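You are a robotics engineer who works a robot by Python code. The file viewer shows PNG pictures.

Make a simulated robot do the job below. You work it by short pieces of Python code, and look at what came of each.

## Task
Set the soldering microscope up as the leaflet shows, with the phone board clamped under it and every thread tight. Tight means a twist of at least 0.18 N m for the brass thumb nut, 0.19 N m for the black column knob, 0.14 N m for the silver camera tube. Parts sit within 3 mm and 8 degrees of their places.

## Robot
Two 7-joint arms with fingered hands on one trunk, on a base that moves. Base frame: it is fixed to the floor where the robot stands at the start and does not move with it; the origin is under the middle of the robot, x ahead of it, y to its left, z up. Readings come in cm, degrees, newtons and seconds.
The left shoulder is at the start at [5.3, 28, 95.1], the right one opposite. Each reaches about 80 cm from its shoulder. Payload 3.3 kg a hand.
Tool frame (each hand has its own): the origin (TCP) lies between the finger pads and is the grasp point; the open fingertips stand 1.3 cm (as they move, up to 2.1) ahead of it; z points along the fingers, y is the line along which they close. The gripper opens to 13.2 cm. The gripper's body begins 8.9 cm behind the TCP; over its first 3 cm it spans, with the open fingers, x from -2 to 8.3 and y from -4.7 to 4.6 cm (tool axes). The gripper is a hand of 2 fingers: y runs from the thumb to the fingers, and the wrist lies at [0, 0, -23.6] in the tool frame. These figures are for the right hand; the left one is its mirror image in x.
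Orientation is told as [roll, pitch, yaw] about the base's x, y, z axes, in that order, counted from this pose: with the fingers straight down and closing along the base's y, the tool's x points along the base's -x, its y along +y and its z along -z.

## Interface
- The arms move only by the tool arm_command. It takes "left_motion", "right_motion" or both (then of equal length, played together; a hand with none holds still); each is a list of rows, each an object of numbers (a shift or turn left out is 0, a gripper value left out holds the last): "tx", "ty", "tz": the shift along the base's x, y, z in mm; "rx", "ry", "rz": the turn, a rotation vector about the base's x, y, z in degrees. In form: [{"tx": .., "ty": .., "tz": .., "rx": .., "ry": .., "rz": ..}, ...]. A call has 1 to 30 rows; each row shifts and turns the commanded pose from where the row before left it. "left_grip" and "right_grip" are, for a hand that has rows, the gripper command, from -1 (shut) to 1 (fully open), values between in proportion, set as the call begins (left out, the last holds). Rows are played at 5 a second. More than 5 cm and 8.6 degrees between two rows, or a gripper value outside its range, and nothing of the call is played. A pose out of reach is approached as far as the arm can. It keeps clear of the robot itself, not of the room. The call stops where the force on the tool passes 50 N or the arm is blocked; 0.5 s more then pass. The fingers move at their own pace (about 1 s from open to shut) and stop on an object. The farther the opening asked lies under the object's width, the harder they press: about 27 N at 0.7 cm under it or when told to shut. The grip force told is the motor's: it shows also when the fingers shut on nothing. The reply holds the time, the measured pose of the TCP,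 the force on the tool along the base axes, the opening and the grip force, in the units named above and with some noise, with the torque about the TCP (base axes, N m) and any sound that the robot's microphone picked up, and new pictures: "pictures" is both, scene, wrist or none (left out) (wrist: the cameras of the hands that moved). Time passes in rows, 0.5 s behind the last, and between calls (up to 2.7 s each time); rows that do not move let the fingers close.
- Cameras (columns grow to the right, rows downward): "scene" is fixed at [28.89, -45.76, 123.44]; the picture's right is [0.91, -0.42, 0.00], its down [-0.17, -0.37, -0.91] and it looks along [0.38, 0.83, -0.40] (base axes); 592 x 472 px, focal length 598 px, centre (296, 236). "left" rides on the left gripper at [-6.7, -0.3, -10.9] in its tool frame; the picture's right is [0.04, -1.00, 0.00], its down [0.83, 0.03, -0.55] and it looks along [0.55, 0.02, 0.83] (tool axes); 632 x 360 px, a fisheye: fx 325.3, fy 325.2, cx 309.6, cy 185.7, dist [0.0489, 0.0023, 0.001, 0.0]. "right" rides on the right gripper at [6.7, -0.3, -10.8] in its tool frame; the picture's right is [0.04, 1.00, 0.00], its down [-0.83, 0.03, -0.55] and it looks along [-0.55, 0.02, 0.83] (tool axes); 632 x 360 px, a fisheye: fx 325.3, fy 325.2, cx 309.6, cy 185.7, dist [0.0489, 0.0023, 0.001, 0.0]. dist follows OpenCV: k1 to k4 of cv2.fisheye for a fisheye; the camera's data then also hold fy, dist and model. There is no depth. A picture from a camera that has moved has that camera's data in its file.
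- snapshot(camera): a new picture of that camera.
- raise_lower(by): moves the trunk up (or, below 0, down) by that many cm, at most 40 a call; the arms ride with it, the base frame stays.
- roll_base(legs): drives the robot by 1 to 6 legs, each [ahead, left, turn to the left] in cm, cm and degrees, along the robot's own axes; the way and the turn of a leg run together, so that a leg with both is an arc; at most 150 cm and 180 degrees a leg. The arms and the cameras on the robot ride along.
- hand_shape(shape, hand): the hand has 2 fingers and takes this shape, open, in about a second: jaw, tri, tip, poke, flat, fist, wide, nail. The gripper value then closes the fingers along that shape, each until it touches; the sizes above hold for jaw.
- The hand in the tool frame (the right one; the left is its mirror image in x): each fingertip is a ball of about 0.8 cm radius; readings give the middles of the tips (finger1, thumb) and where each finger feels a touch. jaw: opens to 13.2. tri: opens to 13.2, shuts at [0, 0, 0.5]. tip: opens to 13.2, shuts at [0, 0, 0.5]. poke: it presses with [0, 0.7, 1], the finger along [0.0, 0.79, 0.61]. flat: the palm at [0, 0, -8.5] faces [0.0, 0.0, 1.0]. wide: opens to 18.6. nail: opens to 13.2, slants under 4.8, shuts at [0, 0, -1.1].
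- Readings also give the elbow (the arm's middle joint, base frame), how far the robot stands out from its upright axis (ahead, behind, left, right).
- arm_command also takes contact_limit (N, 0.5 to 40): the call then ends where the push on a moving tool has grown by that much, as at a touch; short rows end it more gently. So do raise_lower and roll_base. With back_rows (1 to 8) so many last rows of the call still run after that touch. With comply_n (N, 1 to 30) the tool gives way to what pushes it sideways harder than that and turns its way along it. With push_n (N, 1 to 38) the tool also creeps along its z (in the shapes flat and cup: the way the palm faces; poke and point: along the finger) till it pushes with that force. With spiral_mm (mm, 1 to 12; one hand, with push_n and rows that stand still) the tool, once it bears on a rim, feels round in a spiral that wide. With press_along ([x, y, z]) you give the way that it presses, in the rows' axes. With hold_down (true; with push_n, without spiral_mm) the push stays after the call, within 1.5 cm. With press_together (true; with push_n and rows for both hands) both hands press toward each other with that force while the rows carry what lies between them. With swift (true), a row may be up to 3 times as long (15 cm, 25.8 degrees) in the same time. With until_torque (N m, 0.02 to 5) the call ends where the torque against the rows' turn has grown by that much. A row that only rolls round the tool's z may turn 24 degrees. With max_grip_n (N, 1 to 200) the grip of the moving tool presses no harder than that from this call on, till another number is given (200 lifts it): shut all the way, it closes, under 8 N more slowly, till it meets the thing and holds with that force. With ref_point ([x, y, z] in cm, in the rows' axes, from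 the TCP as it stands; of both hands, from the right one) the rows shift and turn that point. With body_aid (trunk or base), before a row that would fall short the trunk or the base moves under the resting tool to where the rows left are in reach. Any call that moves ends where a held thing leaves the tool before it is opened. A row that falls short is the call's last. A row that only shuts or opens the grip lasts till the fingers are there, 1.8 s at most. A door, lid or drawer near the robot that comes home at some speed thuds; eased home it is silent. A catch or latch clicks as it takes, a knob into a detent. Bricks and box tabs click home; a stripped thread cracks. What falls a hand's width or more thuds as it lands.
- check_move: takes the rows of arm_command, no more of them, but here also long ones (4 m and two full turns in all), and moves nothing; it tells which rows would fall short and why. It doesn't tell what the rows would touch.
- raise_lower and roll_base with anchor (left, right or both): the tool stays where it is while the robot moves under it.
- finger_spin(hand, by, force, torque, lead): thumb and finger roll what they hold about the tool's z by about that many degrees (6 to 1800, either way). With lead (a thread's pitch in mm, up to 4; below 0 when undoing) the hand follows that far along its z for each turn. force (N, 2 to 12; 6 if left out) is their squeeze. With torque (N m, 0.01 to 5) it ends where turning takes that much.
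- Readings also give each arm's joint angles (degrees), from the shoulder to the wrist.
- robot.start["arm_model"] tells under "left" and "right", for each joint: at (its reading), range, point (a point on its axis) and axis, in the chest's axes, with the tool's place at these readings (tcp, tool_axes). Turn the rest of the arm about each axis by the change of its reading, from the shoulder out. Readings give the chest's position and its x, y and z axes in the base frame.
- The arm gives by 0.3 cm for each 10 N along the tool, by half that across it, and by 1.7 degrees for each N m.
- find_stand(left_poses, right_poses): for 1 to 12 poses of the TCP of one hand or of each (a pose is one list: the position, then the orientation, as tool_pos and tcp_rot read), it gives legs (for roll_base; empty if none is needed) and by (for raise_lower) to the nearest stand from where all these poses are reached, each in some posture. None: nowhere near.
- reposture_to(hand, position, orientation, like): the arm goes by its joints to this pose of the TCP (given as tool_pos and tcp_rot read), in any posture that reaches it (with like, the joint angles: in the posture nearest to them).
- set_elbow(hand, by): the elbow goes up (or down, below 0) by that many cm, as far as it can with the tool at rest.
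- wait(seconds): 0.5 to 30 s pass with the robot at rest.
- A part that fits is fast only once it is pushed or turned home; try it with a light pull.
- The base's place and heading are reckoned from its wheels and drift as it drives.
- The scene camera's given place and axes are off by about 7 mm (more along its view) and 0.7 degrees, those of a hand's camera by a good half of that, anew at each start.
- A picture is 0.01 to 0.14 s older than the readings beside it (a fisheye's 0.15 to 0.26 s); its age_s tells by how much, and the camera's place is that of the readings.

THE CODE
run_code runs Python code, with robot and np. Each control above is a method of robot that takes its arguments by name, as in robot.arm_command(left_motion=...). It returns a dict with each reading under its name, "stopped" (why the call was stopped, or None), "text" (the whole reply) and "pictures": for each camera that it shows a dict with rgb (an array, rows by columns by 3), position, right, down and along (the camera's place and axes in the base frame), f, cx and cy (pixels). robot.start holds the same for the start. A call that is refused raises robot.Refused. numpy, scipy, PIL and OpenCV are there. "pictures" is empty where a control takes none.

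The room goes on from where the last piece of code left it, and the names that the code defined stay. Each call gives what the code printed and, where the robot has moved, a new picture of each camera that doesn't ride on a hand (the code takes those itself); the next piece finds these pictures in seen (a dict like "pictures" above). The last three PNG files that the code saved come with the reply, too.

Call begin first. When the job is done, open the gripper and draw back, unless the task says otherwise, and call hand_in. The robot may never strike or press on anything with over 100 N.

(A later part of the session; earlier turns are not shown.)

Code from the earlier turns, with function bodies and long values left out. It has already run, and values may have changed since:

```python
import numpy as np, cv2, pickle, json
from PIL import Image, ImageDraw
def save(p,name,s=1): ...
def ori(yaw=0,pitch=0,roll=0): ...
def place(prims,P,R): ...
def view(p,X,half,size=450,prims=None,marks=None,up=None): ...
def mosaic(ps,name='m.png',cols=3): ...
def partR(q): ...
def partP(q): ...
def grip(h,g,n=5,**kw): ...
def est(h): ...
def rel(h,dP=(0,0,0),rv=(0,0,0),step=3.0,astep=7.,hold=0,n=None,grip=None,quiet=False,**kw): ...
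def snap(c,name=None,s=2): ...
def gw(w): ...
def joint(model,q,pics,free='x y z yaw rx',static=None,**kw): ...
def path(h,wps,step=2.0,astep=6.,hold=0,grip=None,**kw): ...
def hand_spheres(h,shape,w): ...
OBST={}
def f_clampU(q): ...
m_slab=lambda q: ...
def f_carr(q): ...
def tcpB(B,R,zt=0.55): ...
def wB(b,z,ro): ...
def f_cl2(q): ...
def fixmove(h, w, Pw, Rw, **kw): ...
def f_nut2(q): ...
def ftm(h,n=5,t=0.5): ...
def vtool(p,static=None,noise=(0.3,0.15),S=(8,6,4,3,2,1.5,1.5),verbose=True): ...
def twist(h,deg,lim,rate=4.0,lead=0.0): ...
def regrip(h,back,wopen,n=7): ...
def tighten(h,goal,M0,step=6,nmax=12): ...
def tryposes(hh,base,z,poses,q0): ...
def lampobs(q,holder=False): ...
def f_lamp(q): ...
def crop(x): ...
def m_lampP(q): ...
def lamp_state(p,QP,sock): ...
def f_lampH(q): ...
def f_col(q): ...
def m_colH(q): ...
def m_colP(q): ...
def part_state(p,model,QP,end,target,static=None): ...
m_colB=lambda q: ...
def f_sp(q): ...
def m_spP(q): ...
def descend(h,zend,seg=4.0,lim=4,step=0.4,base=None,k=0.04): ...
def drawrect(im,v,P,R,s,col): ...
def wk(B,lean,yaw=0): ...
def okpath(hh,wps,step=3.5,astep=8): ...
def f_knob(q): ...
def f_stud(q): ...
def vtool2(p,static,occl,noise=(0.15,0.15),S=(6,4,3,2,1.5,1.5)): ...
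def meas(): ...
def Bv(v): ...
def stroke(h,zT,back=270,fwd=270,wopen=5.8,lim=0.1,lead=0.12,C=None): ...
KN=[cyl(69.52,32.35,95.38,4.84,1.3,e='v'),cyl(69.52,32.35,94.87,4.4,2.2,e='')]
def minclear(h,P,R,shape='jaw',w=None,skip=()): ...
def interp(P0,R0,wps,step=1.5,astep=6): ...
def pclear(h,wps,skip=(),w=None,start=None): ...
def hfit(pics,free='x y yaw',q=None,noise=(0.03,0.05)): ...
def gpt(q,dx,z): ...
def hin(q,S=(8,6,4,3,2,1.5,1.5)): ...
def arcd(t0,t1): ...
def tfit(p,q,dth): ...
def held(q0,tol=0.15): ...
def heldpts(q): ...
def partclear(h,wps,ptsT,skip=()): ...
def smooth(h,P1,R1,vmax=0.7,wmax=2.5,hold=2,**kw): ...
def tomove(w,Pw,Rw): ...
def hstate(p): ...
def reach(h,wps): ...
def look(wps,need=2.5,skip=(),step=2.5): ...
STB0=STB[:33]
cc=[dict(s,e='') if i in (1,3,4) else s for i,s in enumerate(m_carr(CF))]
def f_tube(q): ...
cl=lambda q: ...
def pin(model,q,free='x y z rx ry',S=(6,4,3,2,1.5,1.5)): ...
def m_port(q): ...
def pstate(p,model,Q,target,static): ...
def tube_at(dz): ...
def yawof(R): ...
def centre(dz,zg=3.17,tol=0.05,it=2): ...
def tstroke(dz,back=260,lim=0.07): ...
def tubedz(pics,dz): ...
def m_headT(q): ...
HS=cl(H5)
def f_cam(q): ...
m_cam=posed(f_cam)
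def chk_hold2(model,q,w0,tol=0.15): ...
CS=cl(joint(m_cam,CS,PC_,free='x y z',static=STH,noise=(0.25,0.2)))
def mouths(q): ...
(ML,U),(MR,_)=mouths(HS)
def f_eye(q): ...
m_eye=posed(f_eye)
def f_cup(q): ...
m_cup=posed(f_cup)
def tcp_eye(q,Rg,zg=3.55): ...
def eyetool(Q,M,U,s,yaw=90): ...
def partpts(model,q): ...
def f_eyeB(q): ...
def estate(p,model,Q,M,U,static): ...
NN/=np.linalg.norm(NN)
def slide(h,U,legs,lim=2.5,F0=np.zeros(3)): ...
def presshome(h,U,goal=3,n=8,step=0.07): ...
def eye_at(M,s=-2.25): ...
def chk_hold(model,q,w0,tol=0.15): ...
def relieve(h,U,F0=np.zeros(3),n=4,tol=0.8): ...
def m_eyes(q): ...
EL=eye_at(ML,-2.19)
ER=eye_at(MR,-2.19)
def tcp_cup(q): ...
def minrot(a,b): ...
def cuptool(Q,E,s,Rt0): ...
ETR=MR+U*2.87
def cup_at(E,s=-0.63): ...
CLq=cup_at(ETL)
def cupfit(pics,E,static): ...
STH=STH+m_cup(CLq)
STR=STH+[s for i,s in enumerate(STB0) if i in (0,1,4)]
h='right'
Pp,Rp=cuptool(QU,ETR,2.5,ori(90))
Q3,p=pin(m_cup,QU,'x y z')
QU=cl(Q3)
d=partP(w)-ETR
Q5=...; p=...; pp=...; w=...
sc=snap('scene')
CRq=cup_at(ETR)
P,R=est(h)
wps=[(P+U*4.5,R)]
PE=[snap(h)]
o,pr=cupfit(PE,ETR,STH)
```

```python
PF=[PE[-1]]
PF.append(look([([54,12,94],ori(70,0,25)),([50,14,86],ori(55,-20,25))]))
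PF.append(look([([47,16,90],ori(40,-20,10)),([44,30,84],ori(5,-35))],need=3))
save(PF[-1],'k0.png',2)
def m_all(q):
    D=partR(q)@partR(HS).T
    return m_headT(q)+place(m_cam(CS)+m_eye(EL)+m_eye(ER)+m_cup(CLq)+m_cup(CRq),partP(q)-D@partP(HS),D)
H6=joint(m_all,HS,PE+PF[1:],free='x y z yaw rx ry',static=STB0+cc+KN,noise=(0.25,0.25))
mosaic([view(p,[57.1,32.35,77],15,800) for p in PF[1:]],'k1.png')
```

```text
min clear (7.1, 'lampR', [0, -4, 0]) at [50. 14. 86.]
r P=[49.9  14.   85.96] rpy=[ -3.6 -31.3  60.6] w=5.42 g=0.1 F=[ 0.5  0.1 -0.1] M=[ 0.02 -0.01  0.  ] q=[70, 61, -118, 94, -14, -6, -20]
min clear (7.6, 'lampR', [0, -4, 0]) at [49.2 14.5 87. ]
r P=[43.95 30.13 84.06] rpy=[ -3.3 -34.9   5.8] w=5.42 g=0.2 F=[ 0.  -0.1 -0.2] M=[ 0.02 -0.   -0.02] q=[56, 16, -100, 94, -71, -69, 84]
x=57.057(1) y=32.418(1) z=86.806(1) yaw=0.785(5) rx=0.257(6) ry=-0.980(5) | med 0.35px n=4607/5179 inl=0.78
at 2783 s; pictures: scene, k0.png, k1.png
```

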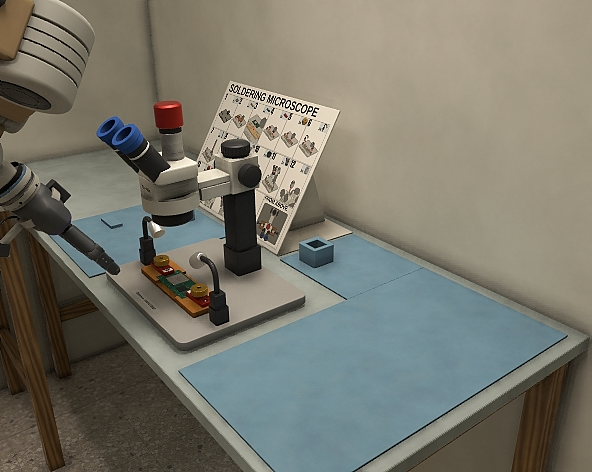

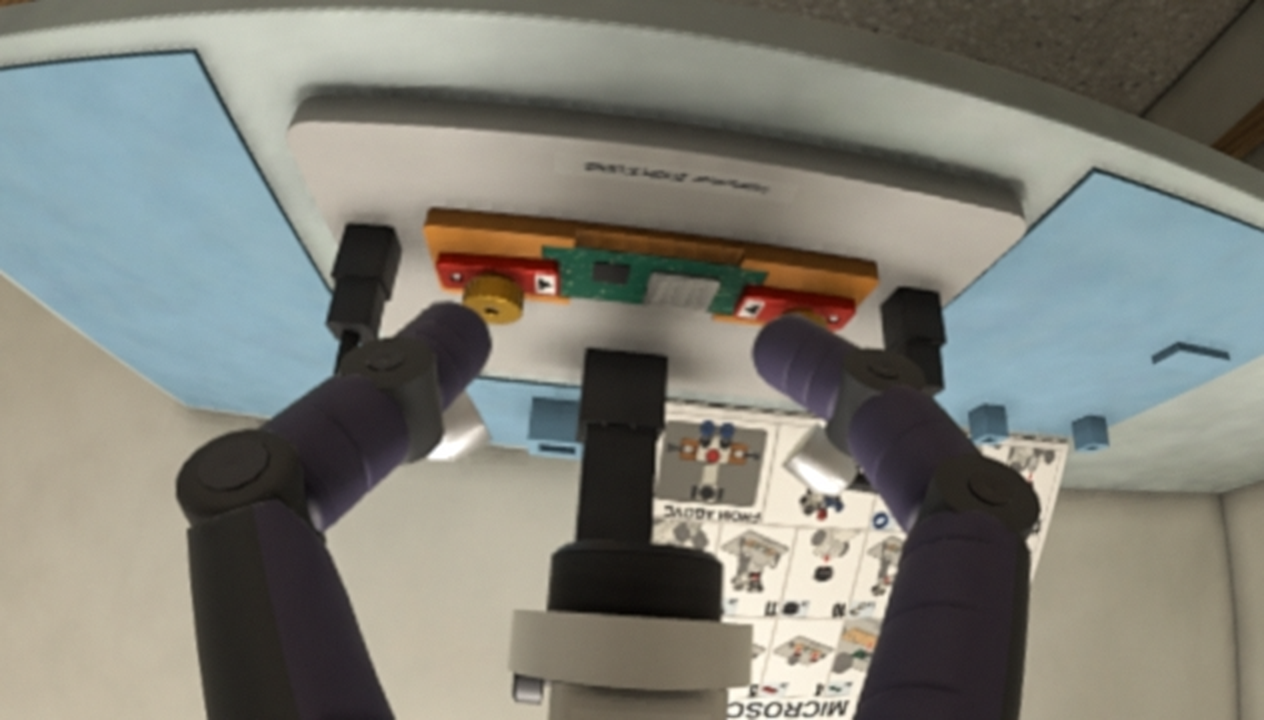

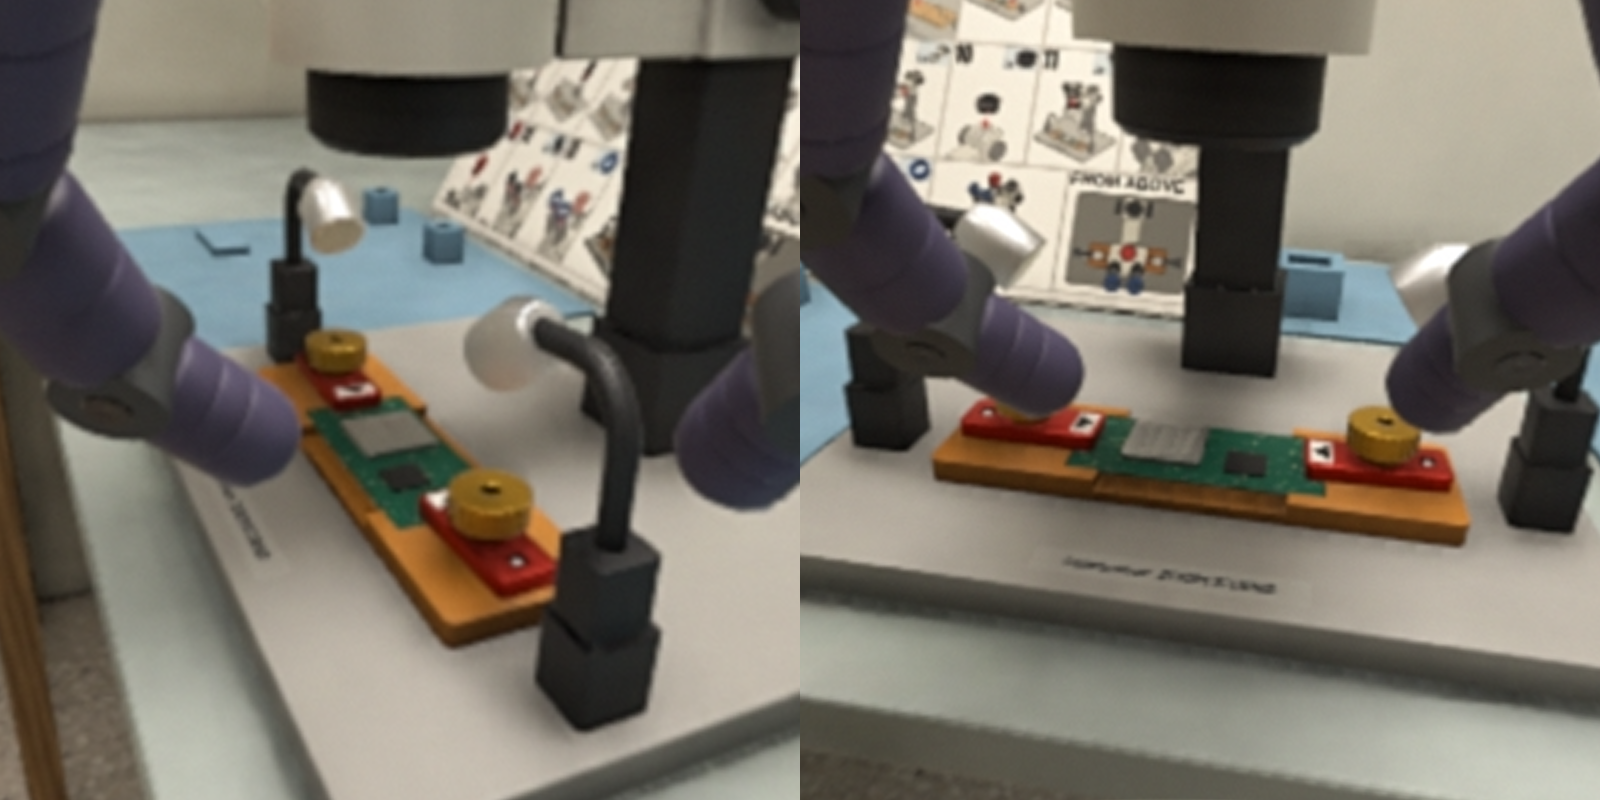

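```python
import inspect
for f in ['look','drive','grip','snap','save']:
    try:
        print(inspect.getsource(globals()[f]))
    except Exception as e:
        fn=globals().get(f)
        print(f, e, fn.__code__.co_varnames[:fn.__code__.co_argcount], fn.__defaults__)
r=robot.wait(seconds=0.5)
print(r['text'])
```

```text
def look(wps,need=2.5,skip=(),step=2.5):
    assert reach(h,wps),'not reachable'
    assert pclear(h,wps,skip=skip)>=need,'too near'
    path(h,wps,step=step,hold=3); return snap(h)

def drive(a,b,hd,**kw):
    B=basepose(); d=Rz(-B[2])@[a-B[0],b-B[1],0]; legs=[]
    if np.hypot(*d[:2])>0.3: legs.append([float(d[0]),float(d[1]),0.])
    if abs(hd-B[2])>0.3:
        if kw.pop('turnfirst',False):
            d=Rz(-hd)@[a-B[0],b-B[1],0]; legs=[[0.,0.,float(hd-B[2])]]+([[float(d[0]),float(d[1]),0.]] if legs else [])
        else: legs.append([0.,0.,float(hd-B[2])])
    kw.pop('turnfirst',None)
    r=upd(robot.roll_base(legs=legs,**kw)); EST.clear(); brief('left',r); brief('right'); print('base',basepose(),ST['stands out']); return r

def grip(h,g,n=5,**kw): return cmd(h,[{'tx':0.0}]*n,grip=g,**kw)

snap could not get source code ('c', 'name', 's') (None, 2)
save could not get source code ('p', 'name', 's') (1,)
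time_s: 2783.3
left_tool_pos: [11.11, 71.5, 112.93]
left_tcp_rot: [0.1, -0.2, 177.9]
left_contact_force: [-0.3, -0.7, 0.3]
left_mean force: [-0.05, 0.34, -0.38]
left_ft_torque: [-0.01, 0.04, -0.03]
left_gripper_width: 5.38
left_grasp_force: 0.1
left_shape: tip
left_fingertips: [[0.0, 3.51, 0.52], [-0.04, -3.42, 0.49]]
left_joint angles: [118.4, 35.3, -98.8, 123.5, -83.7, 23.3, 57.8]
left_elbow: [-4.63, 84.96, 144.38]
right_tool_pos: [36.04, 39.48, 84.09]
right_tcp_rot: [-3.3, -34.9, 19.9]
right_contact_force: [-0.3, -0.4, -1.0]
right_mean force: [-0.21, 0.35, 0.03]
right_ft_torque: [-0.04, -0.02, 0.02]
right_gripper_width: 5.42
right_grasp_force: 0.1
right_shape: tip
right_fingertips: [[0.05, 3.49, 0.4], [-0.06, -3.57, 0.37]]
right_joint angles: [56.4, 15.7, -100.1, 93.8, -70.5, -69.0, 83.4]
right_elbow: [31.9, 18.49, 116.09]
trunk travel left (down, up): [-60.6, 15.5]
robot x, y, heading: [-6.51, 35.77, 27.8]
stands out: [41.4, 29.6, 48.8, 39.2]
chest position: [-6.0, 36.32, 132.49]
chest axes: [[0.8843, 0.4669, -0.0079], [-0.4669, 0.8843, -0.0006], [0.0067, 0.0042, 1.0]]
at 2783 s; pictures: scene
```

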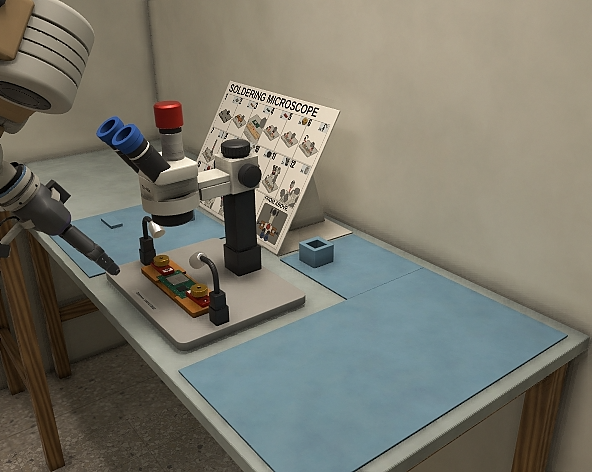

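```python
h='right'
wps=[([40,24,88],ori(15,-30,0)),([36,14,98],ori(30))]
print(reach(h,wps), pclear(h,wps))
wps2=[([47,16,90],ori(40,-20,10)),([40,10,100],ori(30))]
print(reach(h,wps2), pclear(h,wps2))
```

```text
min clear (9.7, 'carrier', [0, 4, 0]) at [43.3 29.  84.7]
True 9.7
min clear (8.0, 'cupR', [0, 0, -16]) at [45.1 24.9 86.2]
True 8.0
at 2783 s; pictures: scene
```

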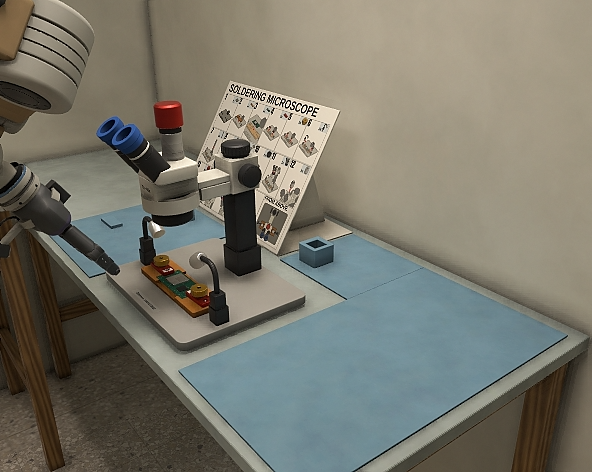

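```python
p=look(wps)
r=grip('right',1,6)
r=grip('left',1,6)
r=robot.wait(seconds=3)
print(r['text'])
s=robot.snapshot(camera='scene')
from PIL import Image
im=Image.fromarray(s['pictures']['scene']['rgb']).crop((70,80,350,370)).resize((1120,1160),Image.LANCZOS); im.save('final_scene.png')
```

```text
min clear (9.7, 'carrier', [0, 4, 0]) at [43.3 29.  84.7]
r P=[35.89 14.04 97.94] rpy=[ 0.1  0.1 30. ] w=5.42 g=0.0 F=[ 0.1 -0.1  0.2] M=[-0.02 -0.03  0.02] q=[105, 50, -120, 133, -70, -6, 64]
r P=[35.89 14.04 97.93] rpy=[ 0.1  0.  29.9] w=13.07 g=0.0 F=[-0.1 -0.2 -0.1] M=[0.01 0.01 0.02] q=[105, 50, -120, 133, -70, -6, 64]
l P=[ 27.54  66.99 113.09] rpy=[  0.1  -0.2 163.8] w=13.13 g=0.1 F=[ 0.1 -0.  -0.1] M=[-0.   -0.01 -0.01] q=[119, 35, -98, 123, -84, 24, 58]
time_s: 2793.8
left_tool_pos: [11.2, 71.31, 113.09]
left_tcp_rot: [0.1, -0.2, 177.9]
left_contact_force: [0.6, -0.1, -0.2]
left_mean force: [0.06, -0.06, 0.05]
left_ft_torque: [0.0, 0.01, 0.03]
left_gripper_width: 13.13
left_grasp_force: 0.0
left_shape: tip
left_fingertips: [[0.05, 7.35, 0.46], [0.02, -7.41, 0.43]]
left_joint angles: [119.2, 35.2, -98.4, 123.1, -84.2, 24.3, 57.5]
left_elbow: [-4.65, 84.92, 144.09]
right_tool_pos: [32.17, 21.97, 97.93]
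right_tcp_rot: [0.1, 0.0, 44.0]
right_contact_force: [-0.6, -0.2, 0.4]
right_mean force: [0.06, 0.01, -0.06]
right_ft_torque: [-0.01, 0.04, 0.01]
right_gripper_width: 13.07
right_grasp_force: 0.1
right_shape: tip
right_fingertips: [[0.04, 7.4, 0.55], [0.08, -7.52, 0.46]]
right_joint angles: [104.7, 49.5, -119.5, 133.0, -70.0, -5.5, 63.9]
right_elbow: [36.03, 3.59, 135.49]
trunk travel left (down, up): [-60.1, 16.0]
robot x, y, heading: [-6.51, 35.77, 27.8]
stands out: [37.1, 29.6, 48.7, 55.7]
chest position: [-5.97, 36.2, 131.93]
chest axes: [[0.8843, 0.4669, -0.0082], [-0.4669, 0.8843, 0.0004], [0.0074, 0.0035, 1.0]]
at 2794 s; pictures: scene, final_scene.png
```

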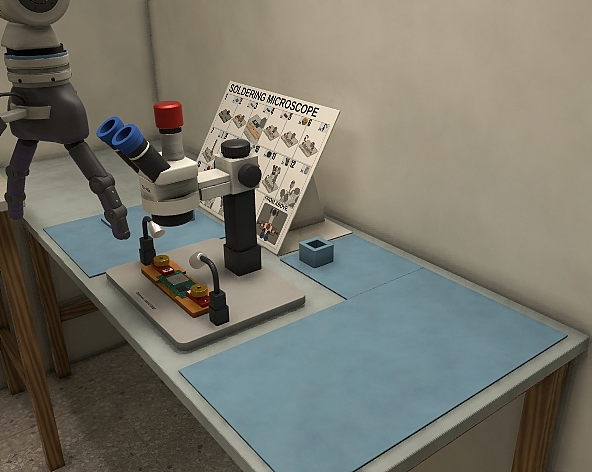

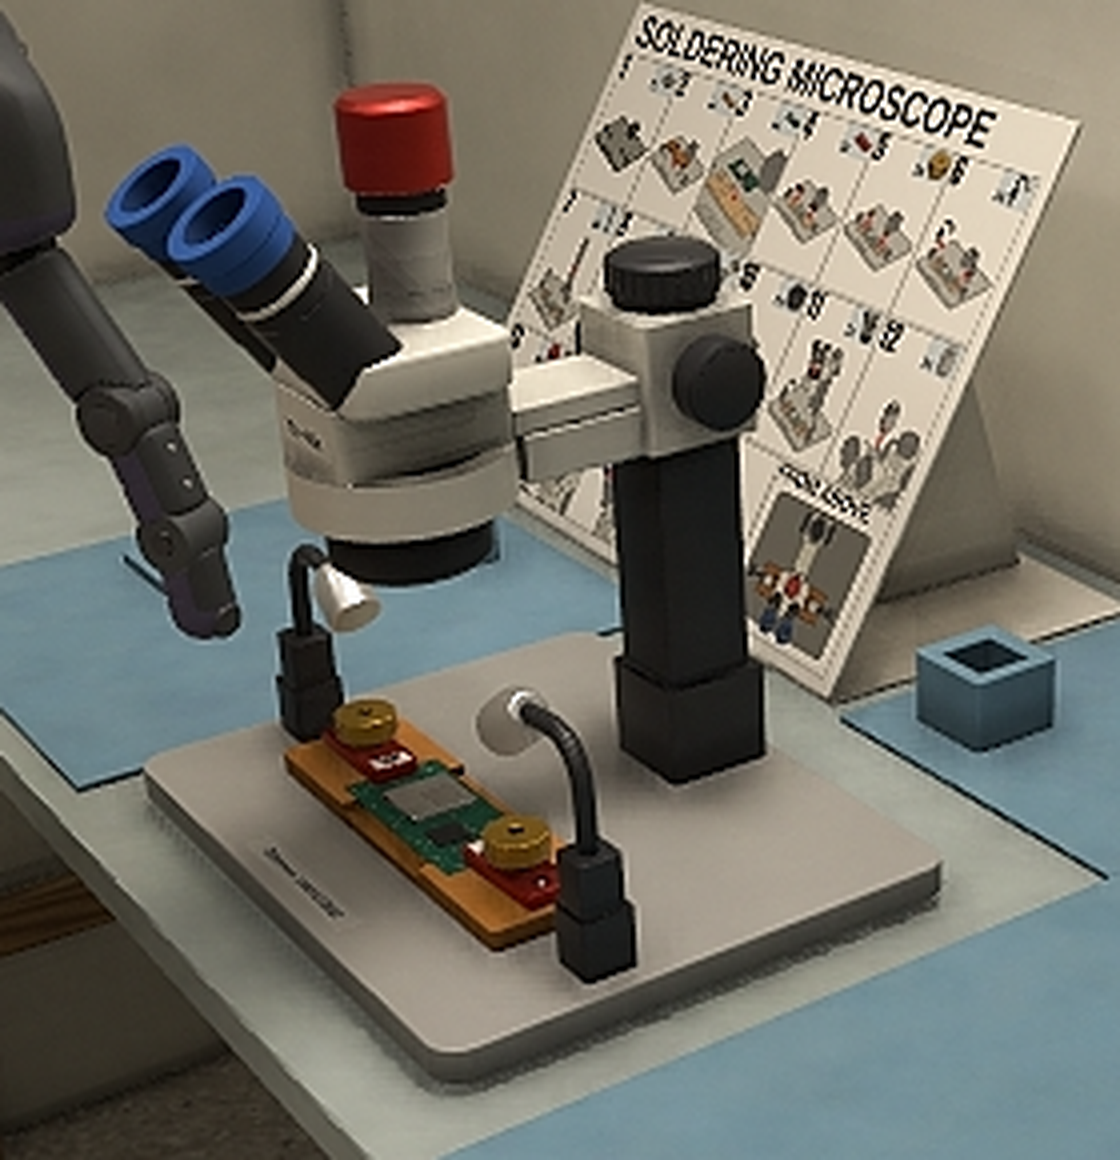

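Request:
hand_in()

```text
Handed in.
```

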